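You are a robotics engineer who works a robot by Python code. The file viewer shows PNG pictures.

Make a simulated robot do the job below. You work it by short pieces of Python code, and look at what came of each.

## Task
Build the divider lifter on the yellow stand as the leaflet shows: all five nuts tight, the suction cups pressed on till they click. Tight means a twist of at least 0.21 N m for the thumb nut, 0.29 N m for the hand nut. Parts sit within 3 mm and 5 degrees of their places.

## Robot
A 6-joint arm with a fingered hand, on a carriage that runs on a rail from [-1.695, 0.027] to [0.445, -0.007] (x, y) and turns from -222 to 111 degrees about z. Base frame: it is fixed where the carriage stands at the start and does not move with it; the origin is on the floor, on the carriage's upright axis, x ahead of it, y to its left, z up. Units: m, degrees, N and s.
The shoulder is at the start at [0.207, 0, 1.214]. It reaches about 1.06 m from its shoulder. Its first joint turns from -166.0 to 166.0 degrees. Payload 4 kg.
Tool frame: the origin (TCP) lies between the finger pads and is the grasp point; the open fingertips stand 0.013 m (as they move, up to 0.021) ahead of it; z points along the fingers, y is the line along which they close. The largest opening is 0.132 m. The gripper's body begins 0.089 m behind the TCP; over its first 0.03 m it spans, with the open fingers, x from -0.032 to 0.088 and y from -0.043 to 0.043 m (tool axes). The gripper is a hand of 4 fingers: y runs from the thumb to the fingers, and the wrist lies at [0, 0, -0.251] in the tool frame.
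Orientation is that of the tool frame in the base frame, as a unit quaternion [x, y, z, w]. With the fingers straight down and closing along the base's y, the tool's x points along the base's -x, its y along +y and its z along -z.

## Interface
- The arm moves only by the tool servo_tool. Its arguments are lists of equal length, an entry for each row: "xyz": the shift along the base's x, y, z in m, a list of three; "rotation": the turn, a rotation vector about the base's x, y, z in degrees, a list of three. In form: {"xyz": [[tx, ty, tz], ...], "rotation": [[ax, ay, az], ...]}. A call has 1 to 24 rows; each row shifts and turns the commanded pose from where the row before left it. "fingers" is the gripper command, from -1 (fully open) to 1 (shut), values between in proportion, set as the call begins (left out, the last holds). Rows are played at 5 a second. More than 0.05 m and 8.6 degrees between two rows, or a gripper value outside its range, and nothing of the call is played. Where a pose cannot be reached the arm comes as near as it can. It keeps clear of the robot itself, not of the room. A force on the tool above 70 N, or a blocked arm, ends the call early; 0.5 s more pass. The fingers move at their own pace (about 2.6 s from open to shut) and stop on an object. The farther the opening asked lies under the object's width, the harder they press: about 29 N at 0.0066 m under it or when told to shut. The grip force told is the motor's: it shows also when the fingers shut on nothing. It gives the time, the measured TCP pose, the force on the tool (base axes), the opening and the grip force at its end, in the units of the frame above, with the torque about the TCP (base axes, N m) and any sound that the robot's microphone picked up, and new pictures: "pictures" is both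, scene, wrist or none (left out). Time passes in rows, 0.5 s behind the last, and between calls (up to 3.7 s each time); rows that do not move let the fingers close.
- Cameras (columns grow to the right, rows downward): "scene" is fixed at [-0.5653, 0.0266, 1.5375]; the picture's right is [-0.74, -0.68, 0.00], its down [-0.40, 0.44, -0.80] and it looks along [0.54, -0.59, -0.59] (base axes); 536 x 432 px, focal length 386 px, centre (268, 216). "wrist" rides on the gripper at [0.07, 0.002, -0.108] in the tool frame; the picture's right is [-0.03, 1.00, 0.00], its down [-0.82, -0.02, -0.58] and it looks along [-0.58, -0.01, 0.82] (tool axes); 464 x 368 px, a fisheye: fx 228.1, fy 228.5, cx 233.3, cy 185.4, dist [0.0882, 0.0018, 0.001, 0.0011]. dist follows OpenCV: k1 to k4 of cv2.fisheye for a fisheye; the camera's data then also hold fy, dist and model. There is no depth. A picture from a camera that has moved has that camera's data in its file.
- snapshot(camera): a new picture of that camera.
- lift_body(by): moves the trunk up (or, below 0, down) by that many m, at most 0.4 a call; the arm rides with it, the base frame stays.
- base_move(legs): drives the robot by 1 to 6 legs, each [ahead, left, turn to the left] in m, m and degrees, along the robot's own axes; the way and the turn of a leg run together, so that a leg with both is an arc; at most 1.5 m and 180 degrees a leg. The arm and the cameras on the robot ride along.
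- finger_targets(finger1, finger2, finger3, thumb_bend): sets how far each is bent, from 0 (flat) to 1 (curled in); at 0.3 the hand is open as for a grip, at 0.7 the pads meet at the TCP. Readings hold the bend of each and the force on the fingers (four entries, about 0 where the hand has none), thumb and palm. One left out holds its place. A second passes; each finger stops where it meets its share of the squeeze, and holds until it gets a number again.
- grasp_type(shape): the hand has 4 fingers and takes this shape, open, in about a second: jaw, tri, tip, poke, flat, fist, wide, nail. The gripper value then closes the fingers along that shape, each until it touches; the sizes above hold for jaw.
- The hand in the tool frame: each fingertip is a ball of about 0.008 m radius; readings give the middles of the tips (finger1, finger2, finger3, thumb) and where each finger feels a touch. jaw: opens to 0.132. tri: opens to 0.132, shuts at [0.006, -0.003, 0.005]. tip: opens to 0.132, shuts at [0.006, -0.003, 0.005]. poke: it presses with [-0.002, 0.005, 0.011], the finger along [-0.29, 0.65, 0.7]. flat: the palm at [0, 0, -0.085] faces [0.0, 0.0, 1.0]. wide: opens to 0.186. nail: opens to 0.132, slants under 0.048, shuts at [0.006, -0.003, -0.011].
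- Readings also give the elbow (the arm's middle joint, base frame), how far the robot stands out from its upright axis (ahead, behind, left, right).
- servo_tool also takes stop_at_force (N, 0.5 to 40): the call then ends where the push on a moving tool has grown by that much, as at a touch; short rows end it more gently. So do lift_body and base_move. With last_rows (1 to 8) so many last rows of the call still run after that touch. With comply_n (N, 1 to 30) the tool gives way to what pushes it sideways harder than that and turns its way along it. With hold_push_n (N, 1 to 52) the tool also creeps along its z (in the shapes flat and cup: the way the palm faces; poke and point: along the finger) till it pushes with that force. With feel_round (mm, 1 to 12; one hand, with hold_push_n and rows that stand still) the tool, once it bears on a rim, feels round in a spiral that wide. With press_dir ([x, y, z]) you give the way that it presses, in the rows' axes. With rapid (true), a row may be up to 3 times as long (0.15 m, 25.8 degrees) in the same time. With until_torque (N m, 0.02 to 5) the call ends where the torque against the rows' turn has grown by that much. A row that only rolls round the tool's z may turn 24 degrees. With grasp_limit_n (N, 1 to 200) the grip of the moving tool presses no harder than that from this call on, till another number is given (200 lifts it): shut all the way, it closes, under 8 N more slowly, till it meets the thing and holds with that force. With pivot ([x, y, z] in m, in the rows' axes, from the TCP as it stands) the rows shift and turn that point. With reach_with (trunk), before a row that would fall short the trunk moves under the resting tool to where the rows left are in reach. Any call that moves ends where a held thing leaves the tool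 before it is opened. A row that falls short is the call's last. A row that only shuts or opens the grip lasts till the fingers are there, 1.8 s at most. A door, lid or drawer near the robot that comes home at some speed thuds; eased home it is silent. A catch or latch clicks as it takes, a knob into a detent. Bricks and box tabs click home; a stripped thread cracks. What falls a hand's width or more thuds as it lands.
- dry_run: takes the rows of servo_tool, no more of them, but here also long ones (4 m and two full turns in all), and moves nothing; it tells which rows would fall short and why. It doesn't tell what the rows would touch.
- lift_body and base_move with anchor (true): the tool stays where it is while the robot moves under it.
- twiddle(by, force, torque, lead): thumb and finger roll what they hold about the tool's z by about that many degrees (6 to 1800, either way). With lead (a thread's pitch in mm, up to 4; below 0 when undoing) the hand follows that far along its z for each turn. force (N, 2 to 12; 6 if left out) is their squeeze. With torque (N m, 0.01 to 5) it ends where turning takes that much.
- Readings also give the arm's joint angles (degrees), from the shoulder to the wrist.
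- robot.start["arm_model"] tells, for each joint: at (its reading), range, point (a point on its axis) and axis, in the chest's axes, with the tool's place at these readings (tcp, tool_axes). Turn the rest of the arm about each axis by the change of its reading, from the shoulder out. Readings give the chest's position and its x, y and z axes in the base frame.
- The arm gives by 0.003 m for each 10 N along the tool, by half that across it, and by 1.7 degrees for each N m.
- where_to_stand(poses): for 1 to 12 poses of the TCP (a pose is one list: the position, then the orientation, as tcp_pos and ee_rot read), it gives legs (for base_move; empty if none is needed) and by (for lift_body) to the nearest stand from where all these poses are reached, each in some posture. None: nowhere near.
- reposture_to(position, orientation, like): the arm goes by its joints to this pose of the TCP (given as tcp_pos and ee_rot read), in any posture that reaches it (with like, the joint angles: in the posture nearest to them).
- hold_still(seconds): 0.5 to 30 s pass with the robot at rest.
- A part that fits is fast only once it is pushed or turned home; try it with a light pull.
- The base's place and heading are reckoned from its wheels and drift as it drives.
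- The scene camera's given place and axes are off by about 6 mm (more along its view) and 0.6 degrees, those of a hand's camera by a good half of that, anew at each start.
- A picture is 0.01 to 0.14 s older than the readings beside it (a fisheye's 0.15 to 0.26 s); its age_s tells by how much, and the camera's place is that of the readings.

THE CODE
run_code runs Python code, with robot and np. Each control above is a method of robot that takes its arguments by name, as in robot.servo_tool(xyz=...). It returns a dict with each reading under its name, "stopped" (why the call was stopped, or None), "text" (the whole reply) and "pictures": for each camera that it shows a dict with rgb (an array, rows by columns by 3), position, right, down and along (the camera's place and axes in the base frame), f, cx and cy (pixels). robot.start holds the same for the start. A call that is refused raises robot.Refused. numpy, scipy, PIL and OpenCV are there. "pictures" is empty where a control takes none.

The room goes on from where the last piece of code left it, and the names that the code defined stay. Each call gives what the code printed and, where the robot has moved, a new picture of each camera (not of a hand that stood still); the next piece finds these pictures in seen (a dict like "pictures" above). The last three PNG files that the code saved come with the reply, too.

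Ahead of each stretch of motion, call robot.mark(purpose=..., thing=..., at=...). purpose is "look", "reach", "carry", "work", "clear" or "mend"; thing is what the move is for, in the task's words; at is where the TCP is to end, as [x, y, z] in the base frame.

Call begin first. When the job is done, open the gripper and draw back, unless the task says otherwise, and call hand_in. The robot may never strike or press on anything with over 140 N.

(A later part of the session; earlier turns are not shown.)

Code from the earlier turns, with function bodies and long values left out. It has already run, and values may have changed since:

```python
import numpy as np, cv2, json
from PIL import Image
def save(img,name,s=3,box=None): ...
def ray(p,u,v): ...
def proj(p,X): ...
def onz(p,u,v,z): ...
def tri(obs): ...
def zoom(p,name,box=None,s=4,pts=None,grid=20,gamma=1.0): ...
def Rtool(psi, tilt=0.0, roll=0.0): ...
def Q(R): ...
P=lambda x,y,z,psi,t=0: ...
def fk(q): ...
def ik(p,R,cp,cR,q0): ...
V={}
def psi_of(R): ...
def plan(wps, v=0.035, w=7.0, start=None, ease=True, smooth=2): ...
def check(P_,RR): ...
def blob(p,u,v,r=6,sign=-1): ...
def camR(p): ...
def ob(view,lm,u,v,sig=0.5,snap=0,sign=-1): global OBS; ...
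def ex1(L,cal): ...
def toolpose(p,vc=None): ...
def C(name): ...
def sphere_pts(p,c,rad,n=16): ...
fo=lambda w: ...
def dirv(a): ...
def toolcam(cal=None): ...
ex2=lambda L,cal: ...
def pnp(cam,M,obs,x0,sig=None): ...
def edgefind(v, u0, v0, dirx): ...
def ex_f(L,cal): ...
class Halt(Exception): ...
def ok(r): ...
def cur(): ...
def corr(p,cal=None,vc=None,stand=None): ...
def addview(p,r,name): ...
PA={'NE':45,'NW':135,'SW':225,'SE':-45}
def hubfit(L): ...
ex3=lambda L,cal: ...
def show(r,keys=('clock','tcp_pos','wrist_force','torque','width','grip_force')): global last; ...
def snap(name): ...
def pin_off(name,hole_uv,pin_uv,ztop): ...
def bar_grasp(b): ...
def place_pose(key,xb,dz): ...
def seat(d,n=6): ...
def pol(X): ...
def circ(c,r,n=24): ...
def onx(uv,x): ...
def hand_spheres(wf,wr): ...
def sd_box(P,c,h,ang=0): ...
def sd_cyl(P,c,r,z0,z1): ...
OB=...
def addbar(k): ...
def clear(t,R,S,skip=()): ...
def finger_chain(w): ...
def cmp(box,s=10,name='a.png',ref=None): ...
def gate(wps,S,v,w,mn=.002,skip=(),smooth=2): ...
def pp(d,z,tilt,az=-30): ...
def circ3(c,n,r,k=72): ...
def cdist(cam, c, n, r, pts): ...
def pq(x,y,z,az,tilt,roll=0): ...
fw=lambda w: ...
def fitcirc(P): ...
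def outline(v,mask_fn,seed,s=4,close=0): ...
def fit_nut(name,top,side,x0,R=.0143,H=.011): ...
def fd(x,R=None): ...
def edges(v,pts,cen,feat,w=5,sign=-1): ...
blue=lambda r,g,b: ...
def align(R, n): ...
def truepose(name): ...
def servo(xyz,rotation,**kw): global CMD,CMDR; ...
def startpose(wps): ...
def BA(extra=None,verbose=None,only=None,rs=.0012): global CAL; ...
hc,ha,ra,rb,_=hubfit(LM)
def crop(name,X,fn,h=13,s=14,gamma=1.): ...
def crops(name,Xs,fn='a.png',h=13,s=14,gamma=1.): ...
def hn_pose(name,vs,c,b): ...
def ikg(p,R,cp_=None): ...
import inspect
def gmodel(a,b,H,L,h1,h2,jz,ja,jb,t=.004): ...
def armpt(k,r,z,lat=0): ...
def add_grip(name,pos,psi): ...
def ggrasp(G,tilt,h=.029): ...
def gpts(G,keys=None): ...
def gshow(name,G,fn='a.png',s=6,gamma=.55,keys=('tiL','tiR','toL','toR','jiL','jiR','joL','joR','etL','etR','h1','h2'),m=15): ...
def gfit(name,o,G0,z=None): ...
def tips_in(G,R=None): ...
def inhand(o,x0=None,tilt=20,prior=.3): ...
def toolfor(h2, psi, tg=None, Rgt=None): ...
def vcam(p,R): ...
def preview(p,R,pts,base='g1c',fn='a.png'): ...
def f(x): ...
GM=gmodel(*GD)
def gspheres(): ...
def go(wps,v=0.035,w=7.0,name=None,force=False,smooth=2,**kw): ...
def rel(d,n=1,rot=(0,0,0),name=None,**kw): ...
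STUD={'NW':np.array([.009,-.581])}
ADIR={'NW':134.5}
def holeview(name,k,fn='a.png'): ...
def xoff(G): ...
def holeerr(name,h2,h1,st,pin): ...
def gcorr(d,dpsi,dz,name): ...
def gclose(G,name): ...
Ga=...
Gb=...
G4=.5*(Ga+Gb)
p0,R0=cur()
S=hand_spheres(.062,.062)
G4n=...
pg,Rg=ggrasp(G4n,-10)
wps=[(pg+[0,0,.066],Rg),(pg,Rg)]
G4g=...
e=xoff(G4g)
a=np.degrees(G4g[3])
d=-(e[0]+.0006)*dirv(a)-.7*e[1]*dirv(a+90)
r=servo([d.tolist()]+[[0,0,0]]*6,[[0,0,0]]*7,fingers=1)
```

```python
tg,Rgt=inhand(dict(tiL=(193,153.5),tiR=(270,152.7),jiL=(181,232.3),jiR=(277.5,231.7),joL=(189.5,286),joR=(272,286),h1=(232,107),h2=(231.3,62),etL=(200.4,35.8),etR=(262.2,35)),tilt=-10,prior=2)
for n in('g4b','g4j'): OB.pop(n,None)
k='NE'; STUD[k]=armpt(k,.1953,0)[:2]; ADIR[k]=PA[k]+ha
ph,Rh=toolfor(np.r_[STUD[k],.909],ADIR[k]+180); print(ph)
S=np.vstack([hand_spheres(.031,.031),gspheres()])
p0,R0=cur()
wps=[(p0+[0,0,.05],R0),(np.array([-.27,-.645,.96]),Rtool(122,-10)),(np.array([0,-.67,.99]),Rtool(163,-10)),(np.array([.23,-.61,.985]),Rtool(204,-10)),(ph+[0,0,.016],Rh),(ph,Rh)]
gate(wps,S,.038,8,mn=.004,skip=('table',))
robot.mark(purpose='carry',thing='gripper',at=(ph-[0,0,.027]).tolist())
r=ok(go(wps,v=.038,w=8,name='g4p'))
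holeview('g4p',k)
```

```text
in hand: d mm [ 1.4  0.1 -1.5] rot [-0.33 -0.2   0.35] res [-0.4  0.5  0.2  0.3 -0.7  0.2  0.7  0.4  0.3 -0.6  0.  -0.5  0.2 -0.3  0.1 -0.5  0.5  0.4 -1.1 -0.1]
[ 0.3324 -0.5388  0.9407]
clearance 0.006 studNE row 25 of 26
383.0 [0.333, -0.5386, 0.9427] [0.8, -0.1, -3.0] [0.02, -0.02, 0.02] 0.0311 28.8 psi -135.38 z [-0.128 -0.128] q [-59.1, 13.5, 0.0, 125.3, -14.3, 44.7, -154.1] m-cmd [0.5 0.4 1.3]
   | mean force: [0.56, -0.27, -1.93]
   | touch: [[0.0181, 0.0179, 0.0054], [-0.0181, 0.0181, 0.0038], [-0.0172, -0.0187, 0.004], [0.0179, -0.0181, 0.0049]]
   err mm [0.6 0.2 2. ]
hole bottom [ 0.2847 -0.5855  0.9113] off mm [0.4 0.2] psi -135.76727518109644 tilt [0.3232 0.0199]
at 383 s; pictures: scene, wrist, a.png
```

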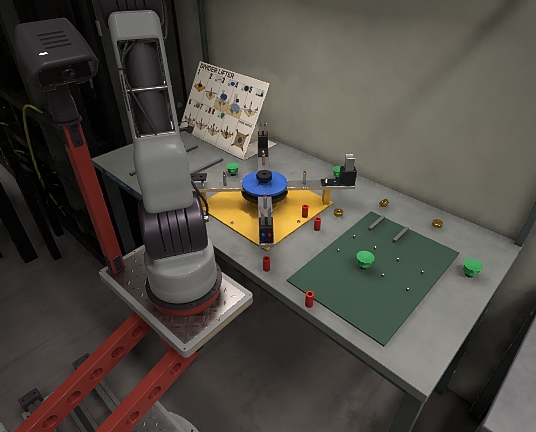

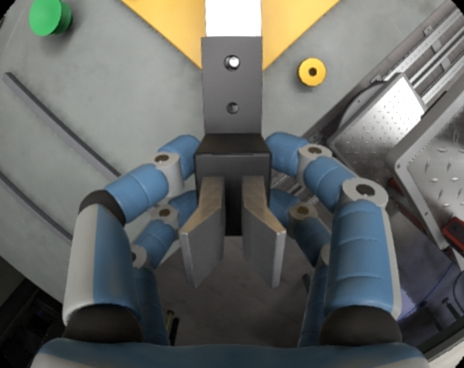

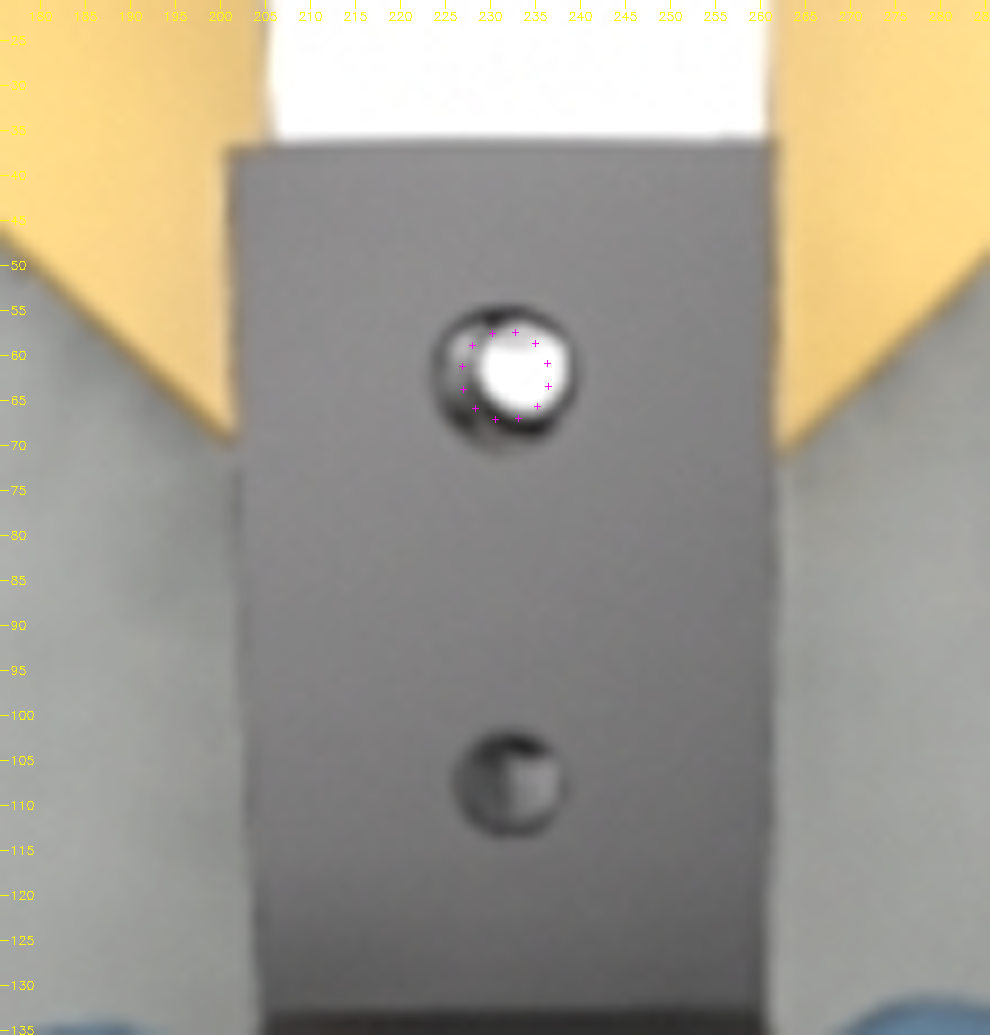

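```python
d=holeerr('g4p',(231.6,62.7),(232.1,107.6),(233.9,61.7),None)
c=C('g4p'); p,R=cur(); zt=(p+R@(tg+Rgt@GM['h2']))[2]
v=onz(c,231.6,62.7,zt)-onz(c,232.1,107.6,zt); gp=np.degrees(np.arctan2(v[1],v[0])); hd=np.degrees(np.arctan2(*(hc-onz(c,233.9,61.7,.9))[1::-1])); print('gripper dir',gp,'hub dir',hd)
print('nut1',onz(c,312.7,72,.816))
STUD[k]=onz(c,233.9,61.7,.9)[:2]
gcorr(d*.85,0,-.0065,'g4q'); holeview('g4q',k)
```

```text
hole top z 0.9152761442145619 stud [ 0.283  -0.5849  0.9   ] d2 mm [-2.3 -0.5]
gripper dir -136.232512595347 hub dir -135.35911623010455
nut1 [ 0.2276 -0.5272  0.816 ]
383.9 [0.3294, -0.5387, 0.9365] [0.2, -0.5, -1.7] [0.0, -0.01, 0.0] 0.0311 28.9 psi -135.53 z [-0.127 -0.127] q [-58.7, 14.0, 0.0, 126.0, -14.5, 43.6, -154.1] m-cmd [-1.1  0.7  1.6]
   | mean force: [-0.49, -0.09, -1.85]
   | touch: [[0.0183, 0.0181, 0.0043], [-0.018, 0.0178, 0.0035], [-0.018, -0.0176, 0.0031], [0.0173, -0.0184, 0.0052]]
hole bottom [ 0.281  -0.5855  0.9049] off mm [-2.  -0.6] psi -135.91232358405142 tilt [ 0.204  -0.0185]
at 384 s; pictures: scene, wrist, a.png
```

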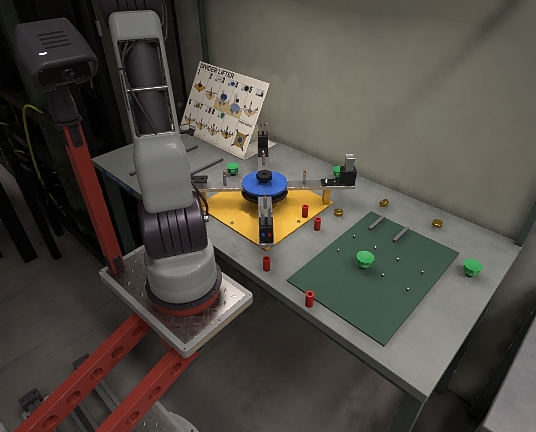

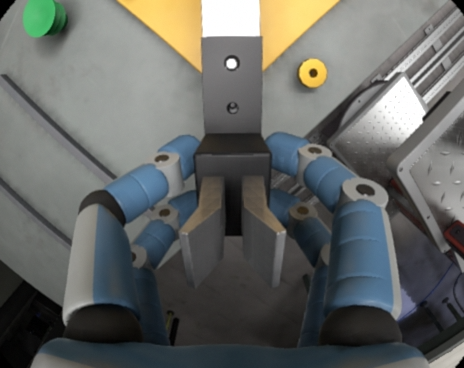

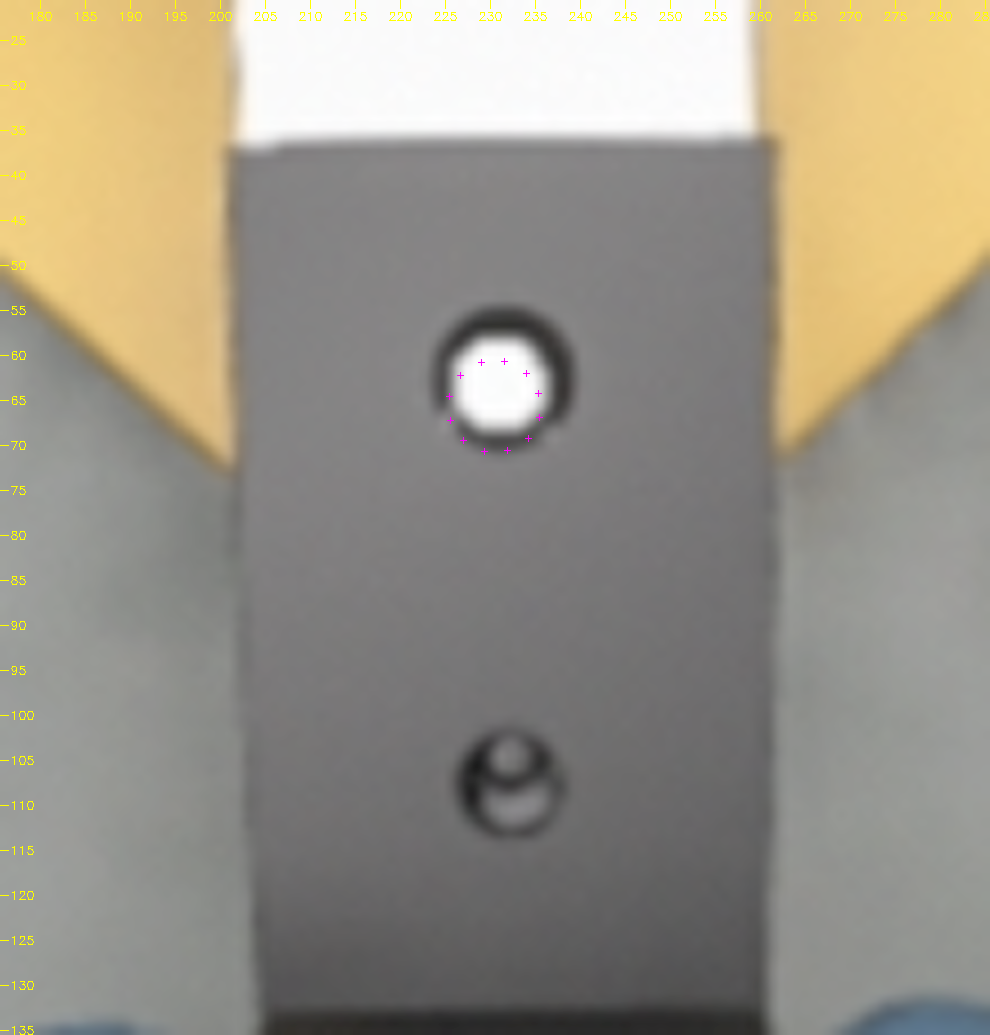

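```python
d=holeerr('g4q',(231.6,62.7),(232.1,107.6),(231,63.2),(232,104.3))
r=servo([[0,0,-.003]]*9,[[0,0,0]]*9,stop_at_force=7); show(r)
r=rel([0,0,0],2,name='g4s'); holeview('g4s',k)
crops('g4s',[np.array([.2276,-.5272,.816])],fn='b.png',h=24,s=14,gamma=1.3)
```

```text
hole top z 0.9089447661052648 stud [ 0.2817 -0.5857  0.9   ] d2 mm [-0.  -0.7]
d1 mm [ 0.  -0.4] dpsi 0.35868366213226177 0.02699298064630407 0.026749177465965893
386.3 [0.3308, -0.5404, 0.9139] [-0.4, 0.0, -0.3] [0.02, 0.06, 0.03] 0.0315 29.0 psi -135.52 z [-0.127 -0.125] q [-58.7, 16.4, 0.0, 126.8, -15.4, 40.5, -152.9] m-cmd [-0.8  0.5  0. ]
   | touch: [[0.0177, 0.018, 0.0047], [-0.0181, 0.0174, 0.0038], [-0.0177, -0.0181, 0.0044], [0.0189, -0.0182, 0.0041]]
   | stopped in row 9: the force on the tool changed by as much as was asked; the commanded pose now lies on the row's line, as far along as the tool got
386.8 [0.3308, -0.5404, 0.914] [-0.5, 0.7, -0.5] [0.07, -0.01, -0.01] 0.0315 28.5 psi -135.53 z [-0.127 -0.127] q [-58.7, 16.4, 0.0, 126.8, -15.4, 40.5, -152.9] m-cmd [-0.8  0.5  0.1]
   | mean force: [-0.25, 0.48, -0.81]
   | touch: [[0.018, 0.0188, 0.0047], [-0.018, 0.0183, 0.0039], [-0.0174, -0.0177, 0.0043], [0.0193, -0.0182, 0.0045]]
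hole bottom [ 0.2824 -0.5872  0.8824] off mm [-0.6 -2.3] psi -135.91232358405142 tilt [ 0.204  -0.0185]
[[321.3, 73.9]]
at 387 s; pictures: scene, wrist, a.png, b.png
```

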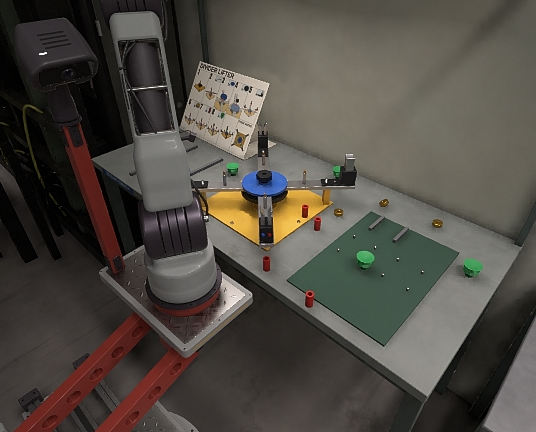

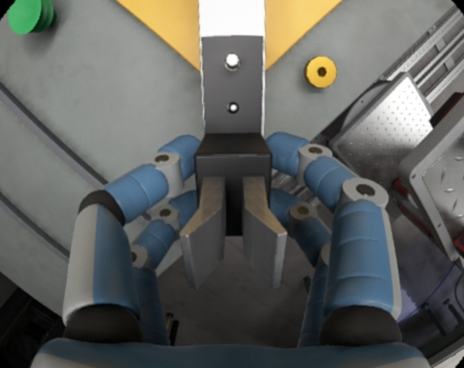

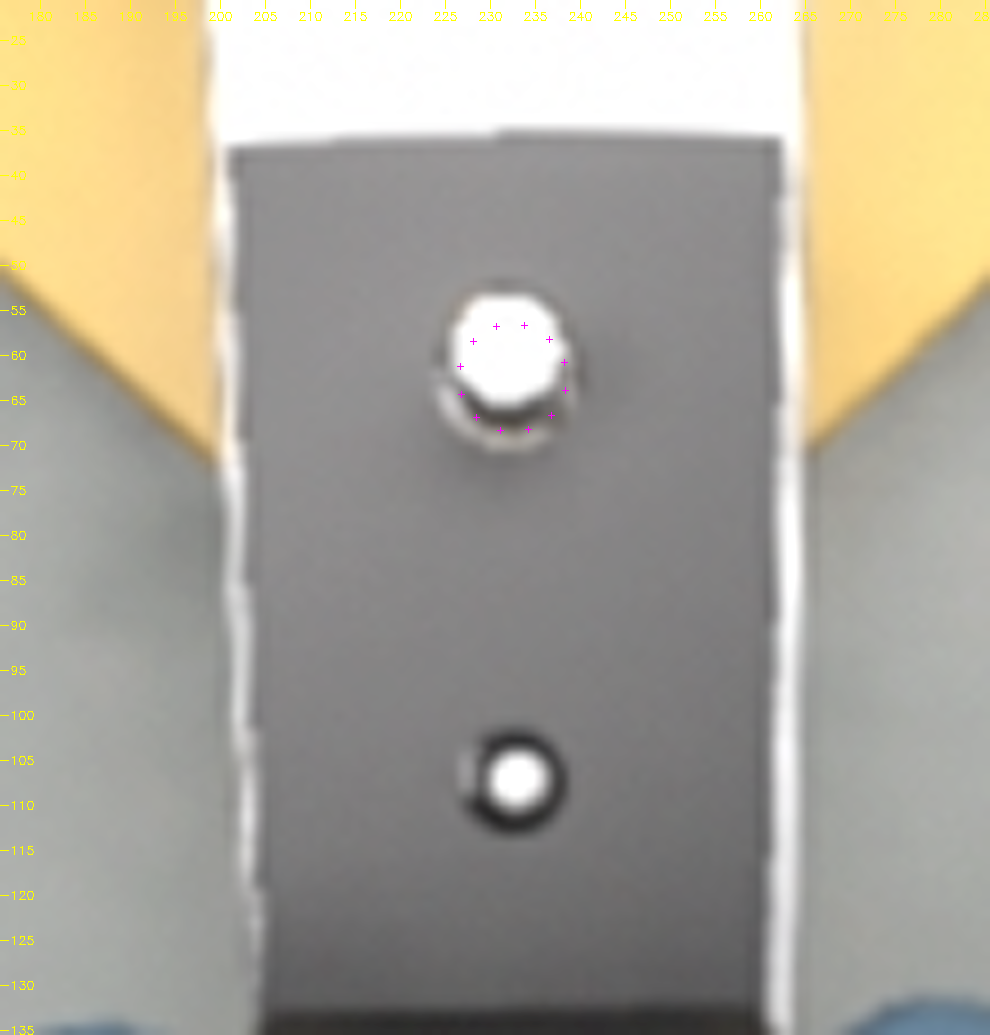

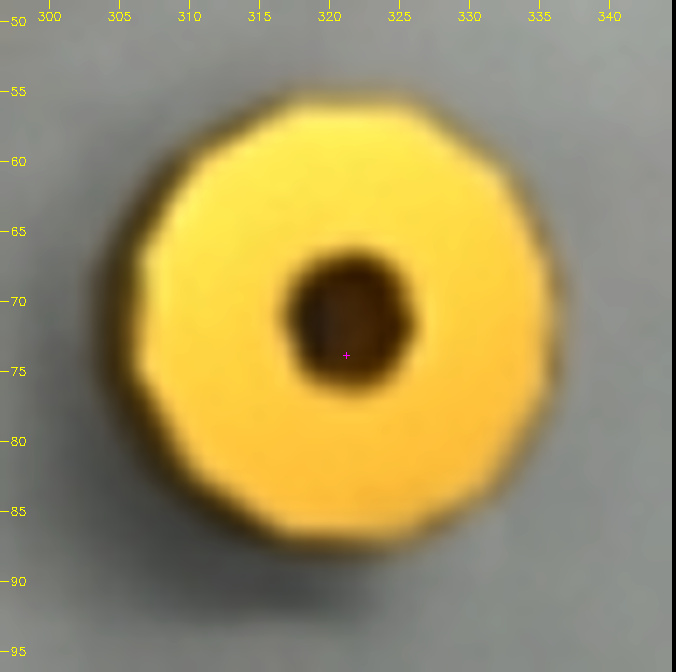

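```python
STUD['NE']=np.array([.2825,-.5855]); ADIR['NE']=44.2
add_grip('gNE',np.r_[STUD['NE']+.0653*dirv(44.2)[:2],.8825],224.2)
print(np.round(finger_chain(.010),4),np.round(finger_chain(.020),4))
for w in(.010,.020):
    S=hand_spheres(w,w)
    for z in(.903,.910):
        out=[]
        for a in range(0,181,10):
            c_=clear(np.r_[STUD['NE'],z],Rtool(44.2+a),S,skip=('studNE','barNE'))
            P=np.r_[STUD['NE'],z]+S[:,:3]@Rtool(44.2+a).T
            body=(sd_box(P,np.r_[STUD['NE']+.0653*dirv(44.2)[:2],.8825+.0247],np.array([.0222,.0175,.0245]),44.2)-S[:,3]).min()
            o=[x for x in c_ if x[1]!='gNEb'][0]
            out.append('%d:%.1f/%.1f%s'%(a,body*1e3,o[0]*1e3,o[1][:1]+o[1][-1]))
        print(w,z,' '.join(out))
S=hand_spheres(.0315,.0315); cam=toolcam()
im=cv2.resize(V['g4s']['rgb'],None,fx=3,fy=3,interpolation=cv2.INTER_CUBIC); im=np.ascontiguousarray((255*(im/255.)**.7).astype(np.uint8))
for s in S[:72]:
    d=s[:3]-cam['position']; 
    if d@cam['along']<.01: continue
    pts_=proj(cam,circ3(s[:3],d,s[3],24)); cv2.polylines(im,[np.int32((pts_+.5)*3)],True,(255,0,255),1)
Image.fromarray(im).save('a.png')
```

```text
[[ 0.013   0.005 ]
 [ 0.0301 -0.0082]
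 [ 0.0445 -0.0371]
 [ 0.028  -0.095 ]] [[ 0.018   0.005 ]
 [ 0.0342 -0.0094]
 [ 0.0469 -0.0391]
 [ 0.028  -0.095 ]]
0.01 0.903 0:16.4/14.0gj 10:11.1/14.0gj 20:5.5/14.3gj 30:-0.4/8.9gj 40:-7.1/1.5gj 50:-9.8/-3.3gj 60:-9.9/-5.2gj 70:-9.9/-5.6gj 80:-9.9/-4.6gj 90:-8.5/-2.0gj 100:-9.9/-4.6gj 110:-9.9/-5.6gj 120:-9.9/-5.2gj 130:-9.8/-3.3gj 140:-7.1/1.5gj 150:-0.4/8.9gj 160:5.5/15.5gj 170:11.1/21.3pE 180:16.4/21.3pE
0.01 0.91 0:16.4/21.0gj 10:11.1/21.0gj 20:5.5/15.7gj 30:-0.4/8.9gj 40:-5.6/1.5gj 50:-7.9/-3.3gj 60:-9.0/-5.2gj 70:-8.9/-5.6gj 80:-7.6/-4.6gj 90:-5.1/-2.0gj 100:-7.6/-4.6gj 110:-8.9/-5.6gj 120:-9.0/-5.2gj 130:-7.9/-3.3gj 140:-5.6/1.5gj 150:-0.4/8.9gj 160:5.5/15.7gj 170:11.1/22.2gj 180:16.4/28.3pE
0.02 0.903 0:17.0/14.0gj 10:12.4/14.0gj 20:5.8/14.3gj 30:-0.4/8.9gj 40:-7.2/1.2gj 50:-10.6/-5.2gj 60:-12.1/-7.4gj 70:-12.2/-8.0gj 80:-11.0/-7.1gj 90:-8.4/-4.5gj 100:-11.0/-7.1gj 110:-12.2/-8.0gj 120:-12.1/-7.4gj 130:-10.6/-5.2gj 140:-7.2/1.2gj 150:-0.4/8.9gj 160:5.8/15.5gj 170:12.4/22.0gj 180:17.0/21.9pE
0.02 0.91 0:17.0/21.0gj 10:12.4/21.0gj 20:5.8/15.9gj 30:-0.4/8.9gj 40:-6.4/1.2gj 50:-8.4/-5.2gj 60:-9.3/-7.4gj 70:-9.2/-8.0gj 80:-8.5/-7.1gj 90:-7.4/-4.5gj 100:-8.5/-7.1gj 110:-9.2/-8.0gj 120:-9.3/-7.4gj 130:-8.4/-5.2gj 140:-6.4/1.2gj 150:-0.4/8.9gj 160:5.8/15.9gj 170:12.4/22.6gj 180:17.0/28.7pE
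at 387 s; pictures: a.png
```

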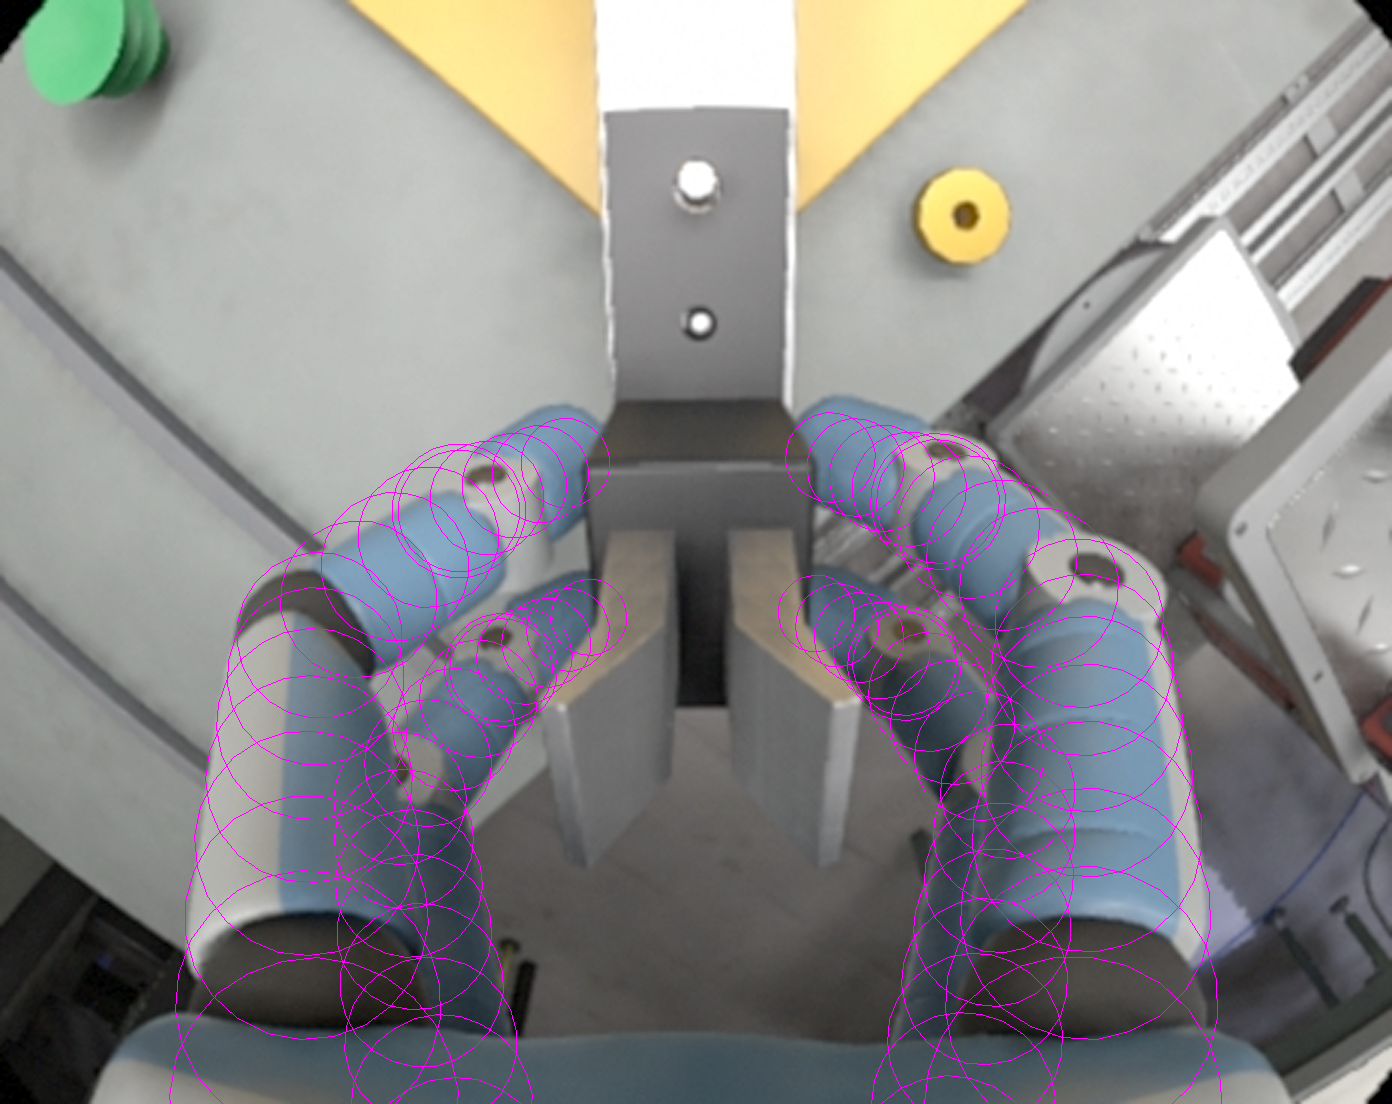

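```python
N1=np.array([.226,-.5285,.816])
OB['nut1']=lambda P: sd_cyl(P,N1,.0145,.8,.8165)
Rg=Rtool(122); pg=np.r_[N1[:2],.8155]
S=hand_spheres(.036,.036); print(clear(pg,Rg,S)[:5],clear(pg+[0,0,.04],Rg,S)[:3],ikg(pg,Rg))
p0,R0=cur()
wps=[(p0+[0,0,.092],R0),(np.array([.275,-.54,1.01]),Rtool(190,-6)),(np.array([.228,-.53,.96]),Rtool(140,0)),(pg+[0,0,.085],Rg),(pg+[0,0,.03],Rg)]
gate(wps,hand_spheres(.06,.06),.03,8,mn=.004,skip=('barNE',)); gate(wps,S,.03,8,mn=-1)
xyz,rot,P_,RR=plan(wps,.03,8); print([clear(t,R.as_matrix(),hand_spheres(.06,.06))[0] for t,R in list(zip(P_,RR))[-8:]]); print(check(P_,RR))
```

```text
[(np.float64(-0.003), 'plate'), (np.float64(0.0015), 'table'), (np.float64(0.0091), 'nut1'), (np.float64(0.0235), 'barNE'), (np.float64(0.0237), 'gNEb')] [(np.float64(0.0234), 'gNEb'), (np.float64(0.0237), 'barNE'), (np.float64(0.0301), 'gNEj')] (array([-43.1,  21.6,   0. , 144.9,   0. ,  13.5, -78. ]), 0.0)
clearance 0.0111 gNEb row 0 of 20
clearance -0.0009 gNEb row 0 of 20
[(np.float64(0.0382), 'gNEj'), (np.float64(0.0379), 'gNEj'), (np.float64(0.0356), 'gNEj'), (np.float64(0.0314), 'gNEj'), (np.float64(0.025), 'gNEb'), (np.float64(0.0221), 'gNEb'), (np.float64(0.0223), 'gNEb'), (np.float64(0.0218), 'barNE')]
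([], array([-43.1,  16.5,   0. , 144.4,   0. ,  19.1, -78. ]))
at 387 s; pictures: none, as the robot has not moved
```

```python
c=C('g4s'); print('plate edge',[np.round(onz(c,*uv,.808),4) for uv in[(266,70),(285,54),(340,2)]])
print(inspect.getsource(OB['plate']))
for w in(.026,.032):
    S=hand_spheres(w,w)
    for a in(85,90,95,100,105,110):
        cs=[clear(np.r_[N1[:2],z],Rtool(a),S,skip=('table',)) for z in np.arange(.8155,.99,.01)]
        m={}
        for c_ in cs:
            for v,k_ in c_[:4]: m[k_]=min(m.get(k_,1),v)
        print(w,a,sorted([(round(float(v)*1e3,1),k_) for k_,v in m.items()])[:5])
```

```text
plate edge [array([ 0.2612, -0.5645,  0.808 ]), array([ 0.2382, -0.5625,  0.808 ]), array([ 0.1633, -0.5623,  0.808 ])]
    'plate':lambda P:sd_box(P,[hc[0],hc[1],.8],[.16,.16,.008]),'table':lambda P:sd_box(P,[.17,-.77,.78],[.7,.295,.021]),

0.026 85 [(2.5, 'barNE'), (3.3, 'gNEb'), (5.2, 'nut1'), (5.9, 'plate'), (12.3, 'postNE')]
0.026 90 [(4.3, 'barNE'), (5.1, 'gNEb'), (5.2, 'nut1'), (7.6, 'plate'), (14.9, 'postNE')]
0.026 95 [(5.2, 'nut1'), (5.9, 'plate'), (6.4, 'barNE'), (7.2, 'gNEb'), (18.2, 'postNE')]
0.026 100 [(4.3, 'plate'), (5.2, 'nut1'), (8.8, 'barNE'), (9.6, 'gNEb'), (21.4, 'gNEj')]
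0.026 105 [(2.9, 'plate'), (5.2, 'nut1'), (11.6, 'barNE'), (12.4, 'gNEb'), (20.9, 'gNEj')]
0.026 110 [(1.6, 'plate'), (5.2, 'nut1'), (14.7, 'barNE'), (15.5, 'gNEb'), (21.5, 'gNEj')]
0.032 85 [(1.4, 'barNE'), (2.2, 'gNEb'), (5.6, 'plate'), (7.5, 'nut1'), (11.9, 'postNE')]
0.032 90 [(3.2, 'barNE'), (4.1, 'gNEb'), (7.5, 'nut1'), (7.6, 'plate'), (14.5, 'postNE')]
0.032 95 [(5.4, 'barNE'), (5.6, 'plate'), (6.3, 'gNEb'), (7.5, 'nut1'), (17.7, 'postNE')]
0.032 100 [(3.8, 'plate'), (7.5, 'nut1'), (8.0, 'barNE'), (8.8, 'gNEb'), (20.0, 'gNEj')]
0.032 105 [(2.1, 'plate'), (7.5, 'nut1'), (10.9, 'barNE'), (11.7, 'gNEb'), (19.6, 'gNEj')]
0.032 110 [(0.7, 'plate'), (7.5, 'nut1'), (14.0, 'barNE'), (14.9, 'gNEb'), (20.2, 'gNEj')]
at 387 s; pictures: none, as the robot has not moved
```

```python
Rg=Rtool(99); pg=np.r_[N1[:2],.8155]
wps=[(p0+[0,0,.092],R0),(np.array([.272,-.54,1.01]),Rtool(185,-6)),(np.array([.224,-.528,.975]),Rtool(130,0)),(pg+[0,0,.09],Rtool(104)),(pg+[0,0,.03],Rg)]
gate(wps,hand_spheres(.052,.052),.03,8,mn=.004,skip=('barNE',)); gate(wps[1:],hand_spheres(.052,.052),.03,8,mn=-1)
robot.mark(purpose='clear',thing='gripper',at=(p0+[0,0,.09]).tolist())
r=ok(rel([0,0,0],1,fingers=fo(.052)))
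robot.mark(purpose='reach',thing='thumb nut',at=pg.tolist())
r=ok(go(wps,v=.03,w=8,name='t1h'))
crops('t1h',[N1],h=26,s=14,gamma=1.3)
```

```text
clearance 0.006 gNEb row 21 of 22
clearance -0.0042 gNEj row 2 of 19
388.2 [0.3312, -0.5405, 0.915] [0.8, 0.1, -0.1] [-0.03, 0.0, 0.0] 0.0538 0.0 psi -135.53 z [-0.127 -0.127] q [-58.7, 16.5, 0.0, 126.8, -15.5, 40.3, -152.7] m-cmd [-0.4  0.4  1.1]
   | mean force: [-0.03, 0.12, 0.48]
393.1 [0.2257, -0.5279, 0.846] [-1.2, 0.3, 0.1] [0.03, -0.04, -0.01] 0.0538 0.0 psi 99.17 z [-0.002 -0.006] q [-43.1, 16.3, 0.0, 144.7, -0.9, 19.0, -54.3] m-cmd [-0.2  0.4  0.3]
   | mean force: [-0.21, -0.09, -0.73]
   err mm [-0.3  0.6  0.5]
[[233.3, 160.0]]
at 393 s; pictures: scene, wrist, a.png
```

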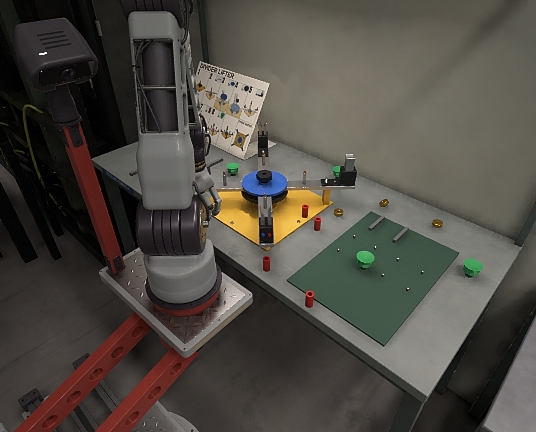

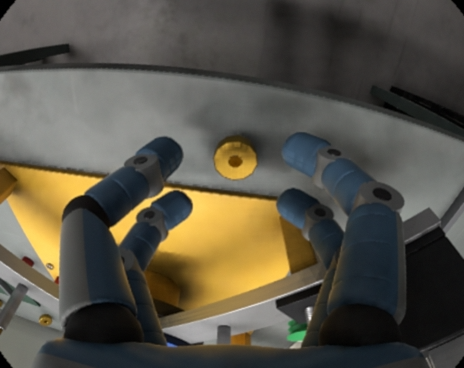

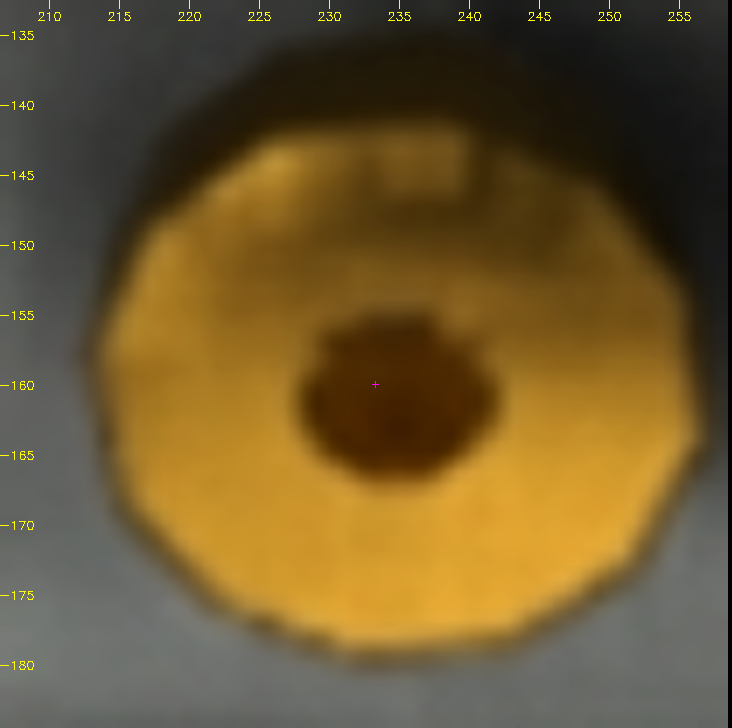

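```python
c=C('t1h'); N1=onz(c,235.0,160.9,.8163); print(N1, 'R',[round(np.linalg.norm(onz(c,*uv,.8163)-N1),4) for uv in[(213.3,158),(256.7,164),(255.3,153.7),(226.5,142),(239.7,141.5),(243,178.2),(252,172.5),(217.5,149),(215.3,168.3)]])
pg=np.r_[N1[:2],.8158]
r=ok(go([(pg,Rg)],v=.008,name='t1g',fingers=fo(.028)))
def tnut(name,fn='a.png',gamma=1.2):
    q=proj(toolcam(),[0,0,-.001]); zoom(V[name],fn,(q[0]-60,q[1]-55,q[0]+60,q[1]+45),8,pts=q,grid=5,gamma=gamma); print('nominal top centre',q)
tnut('t1g')
```

```text
[ 0.2272 -0.5289  0.8163] R [np.float64(0.0146), np.float64(0.0148), np.float64(0.0144), np.float64(0.0148), np.float64(0.0144), np.float64(0.0149), np.float64(0.0149), np.float64(0.0144), np.float64(0.0146)]
395.0 [0.2253, -0.5278, 0.8158] [0.6, 0.0, -0.2] [0.0, 0.05, 0.02] 0.0282 0.0 psi 98.92 z [0. 0.] q [-43.1, 21.4, 0.0, 145.1, 0.0, 13.5, -55.0] m-cmd [-2.   1.3  0.2]
   | mean force: [-0.05, 0.17, -0.19]
   err mm [-1.9  1.1  0. ]
nominal top centre [232.769 186.758]
at 395 s; pictures: scene, wrist, a.png
```

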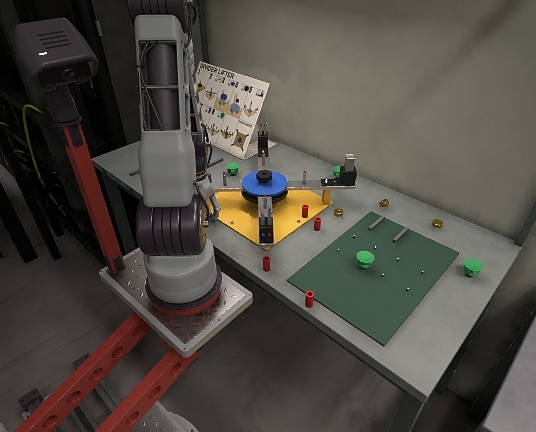

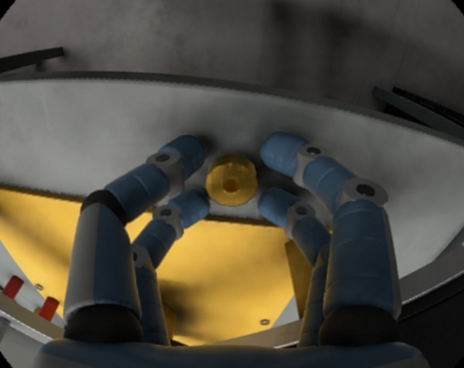

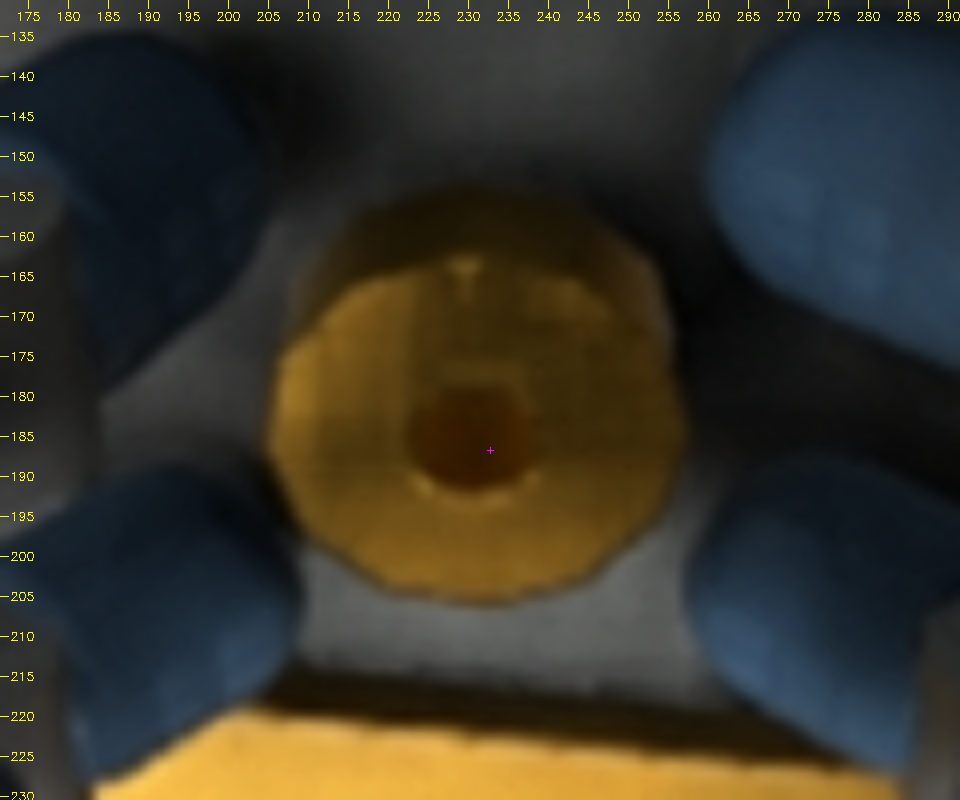

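```python
r=ok(rel([0,0,0],1,fingers=1,grasp_limit_n=8))
print(last['finger forces'],last['fingertips'])
r=ok(rel([0,0,0],2,name='t1c'))
print(last['finger forces'],last['fingertips'])
tnut('t1c',gamma=.8)
```

```text
396.5 [0.2253, -0.5278, 0.8158] [-0.7, 0.3, -1.4] [-0.02, 0.04, 0.01] 0.0 7.7 psi 98.92 z [0. 0.] q [-43.1, 21.4, 0.0, 145.1, 0.0, 13.5, -54.9] m-cmd [-2.   1.3  0.2]
   | mean force: [-0.07, 0.04, 0.41]
   | touch: [[0.0122, 0.0051, 0.0059], [-0.0141, 0.0042, 0.0057], [-0.0129, -0.0041, 0.0064], [0.0138, -0.0035, 0.0058]]
[5.1, 4.0, 5.3, 0.0, 3.9, 0.1] [[0.0178, 0.0072, 0.0053], [-0.0182, 0.0084, 0.0058], [-0.0176, -0.0076, 0.0063], [0.0183, -0.0061, 0.006]]
397.1 [0.2253, -0.5278, 0.8156] [0.3, 0.2, 1.4] [-0.04, 0.01, -0.01] 0.0 7.6 psi 98.92 z [0. 0.] q [-43.1, 21.4, 0.0, 145.1, 0.0, 13.5, -54.9] m-cmd [-2.   1.3 -0. ]
   | mean force: [-0.31, 0.23, -0.21]
   | touch: [[0.0148, 0.0043, 0.0064], [-0.0132, 0.0031, 0.0053], [-0.0128, -0.0036, 0.0049], [0.0164, -0.0006, 0.0051]]
[11.3, 7.1, 8.8, 0.1, 8.6, 0.0] [[0.0178, 0.0072, 0.0053], [-0.0177, 0.0047, 0.0049], [-0.0176, -0.0045, 0.0048], [0.0187, -0.0064, 0.0057]]
nominal top centre [232.769 186.758]
at 397 s; pictures: scene, wrist, a.png
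```

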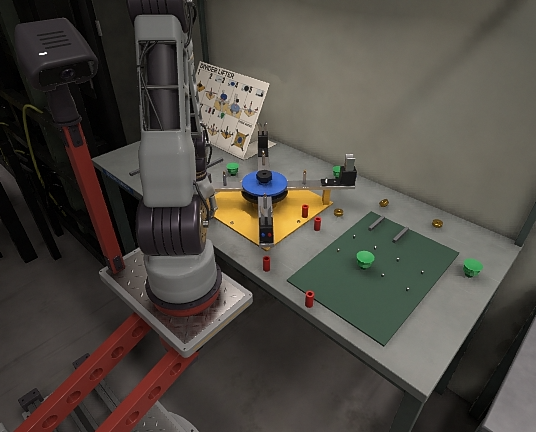

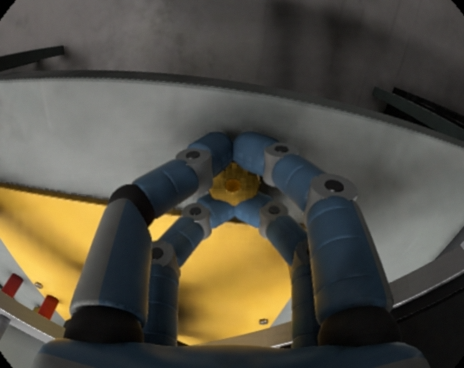

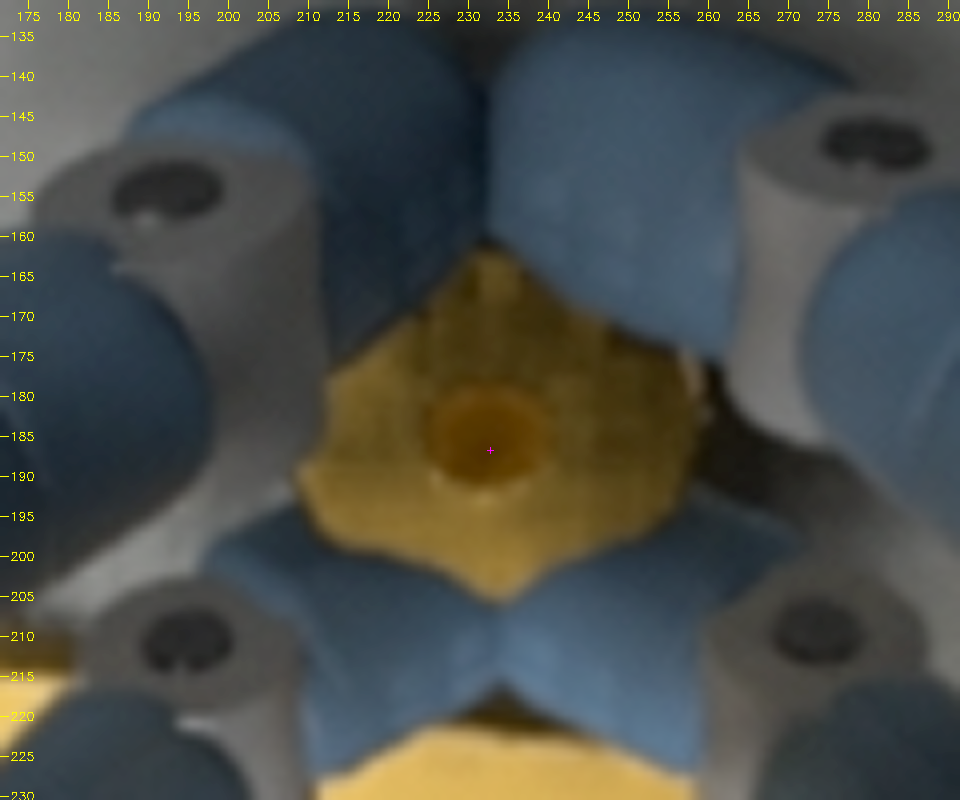

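```python
OB.pop('nut1',None)
k='NE'; Rh=Rtool(ADIR[k]+18); ph=np.r_[STUD[k],.9215]
S=np.vstack([hand_spheres(0,0),[[x,y,.012,.004] for x in(-.008,.008) for y in(-.008,.008)]])
p0,R0=cur()
wps=[(p0+[0,0,.06],R0),(np.array([.232,-.545,.93]),Rtool(85)),(ph+[-.018,.004,.016],Rtool(66)),(ph+[0,0,.007],Rh),(ph,Rh)]
gate(wps,S,.02,7,mn=.001,skip=('table','plate'))
robot.mark(purpose='carry',thing='thumb nut',at=(ph-[0,0,.012]).tolist())
r=ok(go(wps,v=.02,w=7,name='t1p'))
def pinpt(k,z=.8885): return np.r_[STUD[k]+.0271*dirv(ADIR[k])[:2],z]
def pinview(name,k):
    c=C(name); zoom(V[name],'a.png',(130,20,330,240),5,pts=[proj(c,pinpt(k)),proj(c,np.r_[STUD[k],.9])],grid=10,gamma=.7)
    crops(name,[pinpt(k)],fn='b.png',h=14,s=20,gamma=.7)
pinview('t1p',k)
```

```text
clearance 0.005 studNE row 11 of 12
400.0 [0.281, -0.5856, 0.923] [-0.2, 0.2, -0.7] [-0.01, -0.03, -0.03] 0.0 8.0 psi 62.52 z [ 0.004 -0.002] q [-43.1, 13.4, 0.0, 129.1, -0.1, 37.3, -18.3] m-cmd [-1.  -0.1  1. ]
   | mean force: [0.35, -0.18, -0.73]
   | touch: [[0.0145, 0.004, 0.0058], [-0.0123, 0.0031, 0.0045], [-0.0125, -0.0016, 0.0038], [0.016, -0.002, 0.005]]
   err mm [-1.5 -0.1  1.5]
[[246.7, 120.1]]
at 400 s; pictures: scene, wrist, a.png, b.png
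```

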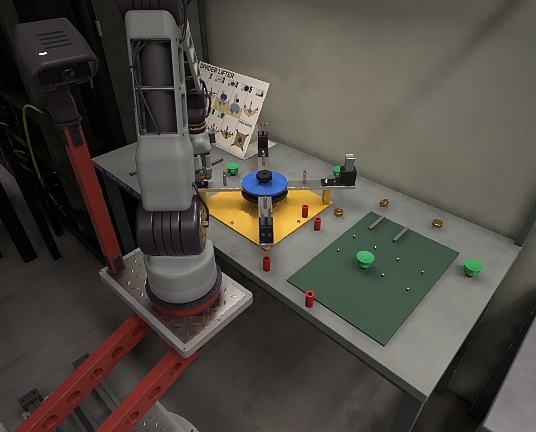

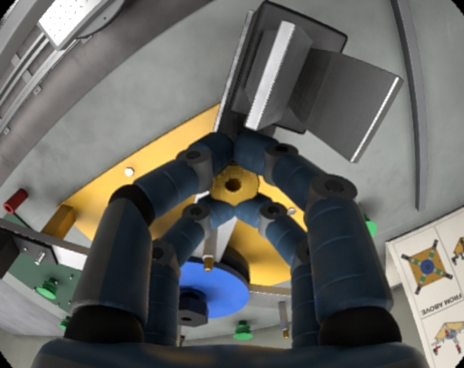

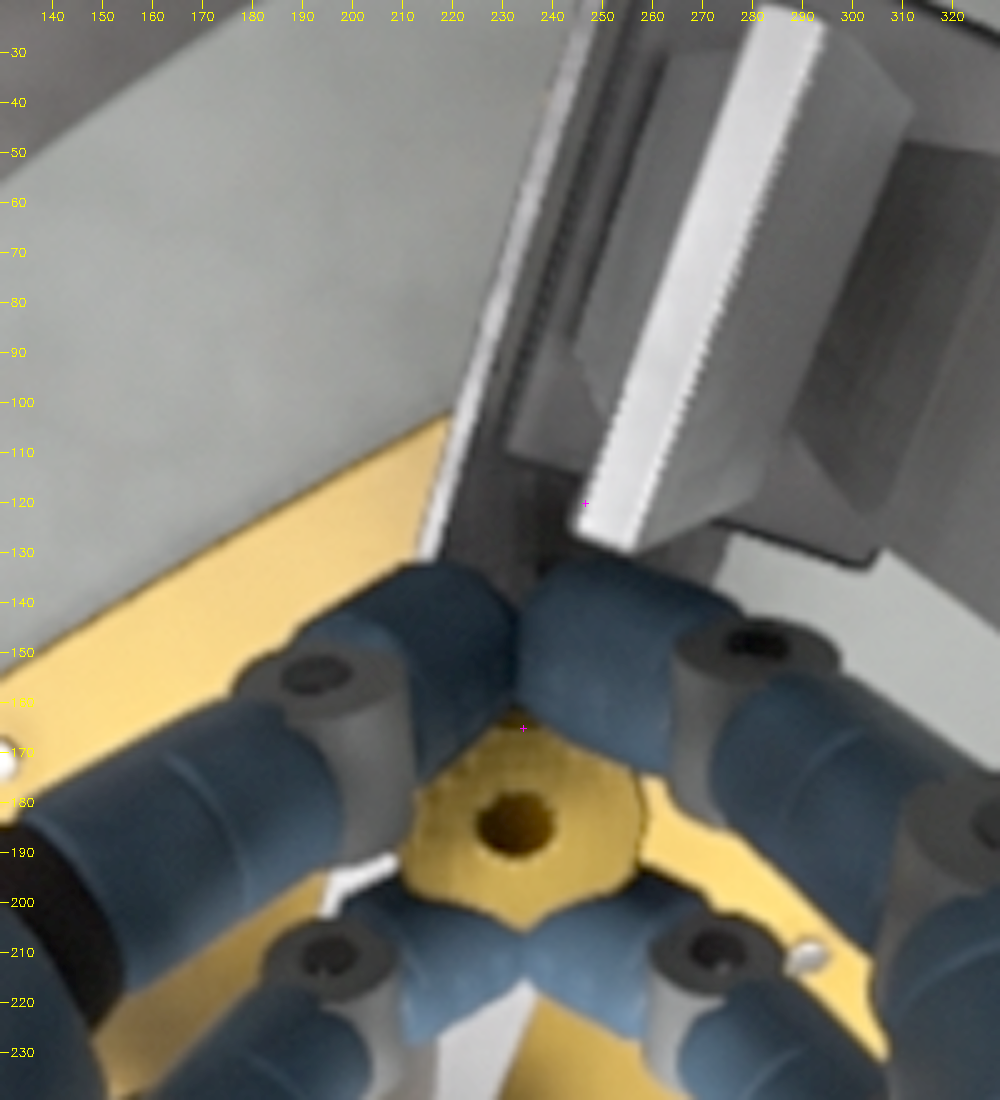

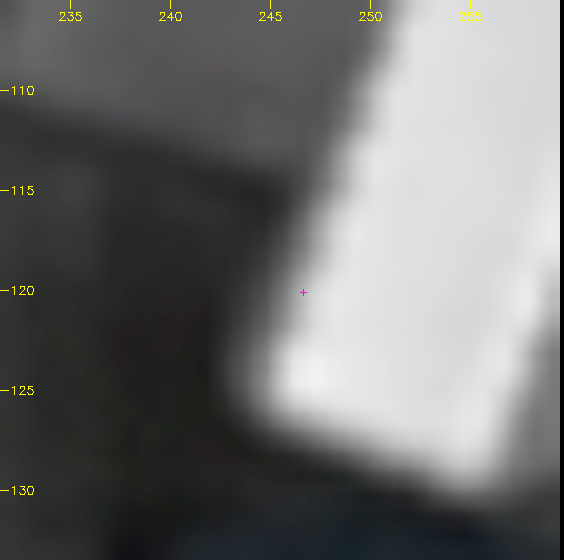

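```python
GNE=np.r_[STUD['NE']+.0653*dirv(44.2)[:2],.8825,np.radians(224.2)]
gshow('t1p',GNE,s=5,keys=('tiL','tiR','toL','toR','jiL','jiR','joL','joR'),gamma=.7)
crops('t1p',[armpt('NE',.125,.93)],fn='b.png',h=16,s=16)
```

```text
{'tiL': [299.9, 131.1], 'jiL': [347.3, 156.9], 'tiR': [224.5, 107.7], 'jiR': [243.2, 123.0], 'toL': [342.8, 33.5], 'joL': [392.6, 73.1], 'toR': [258.5, -1.8], 'joR': [279.5, 18.2]}
[[208.4, 267.2]]
at 400 s; pictures: a.png, b.png
```

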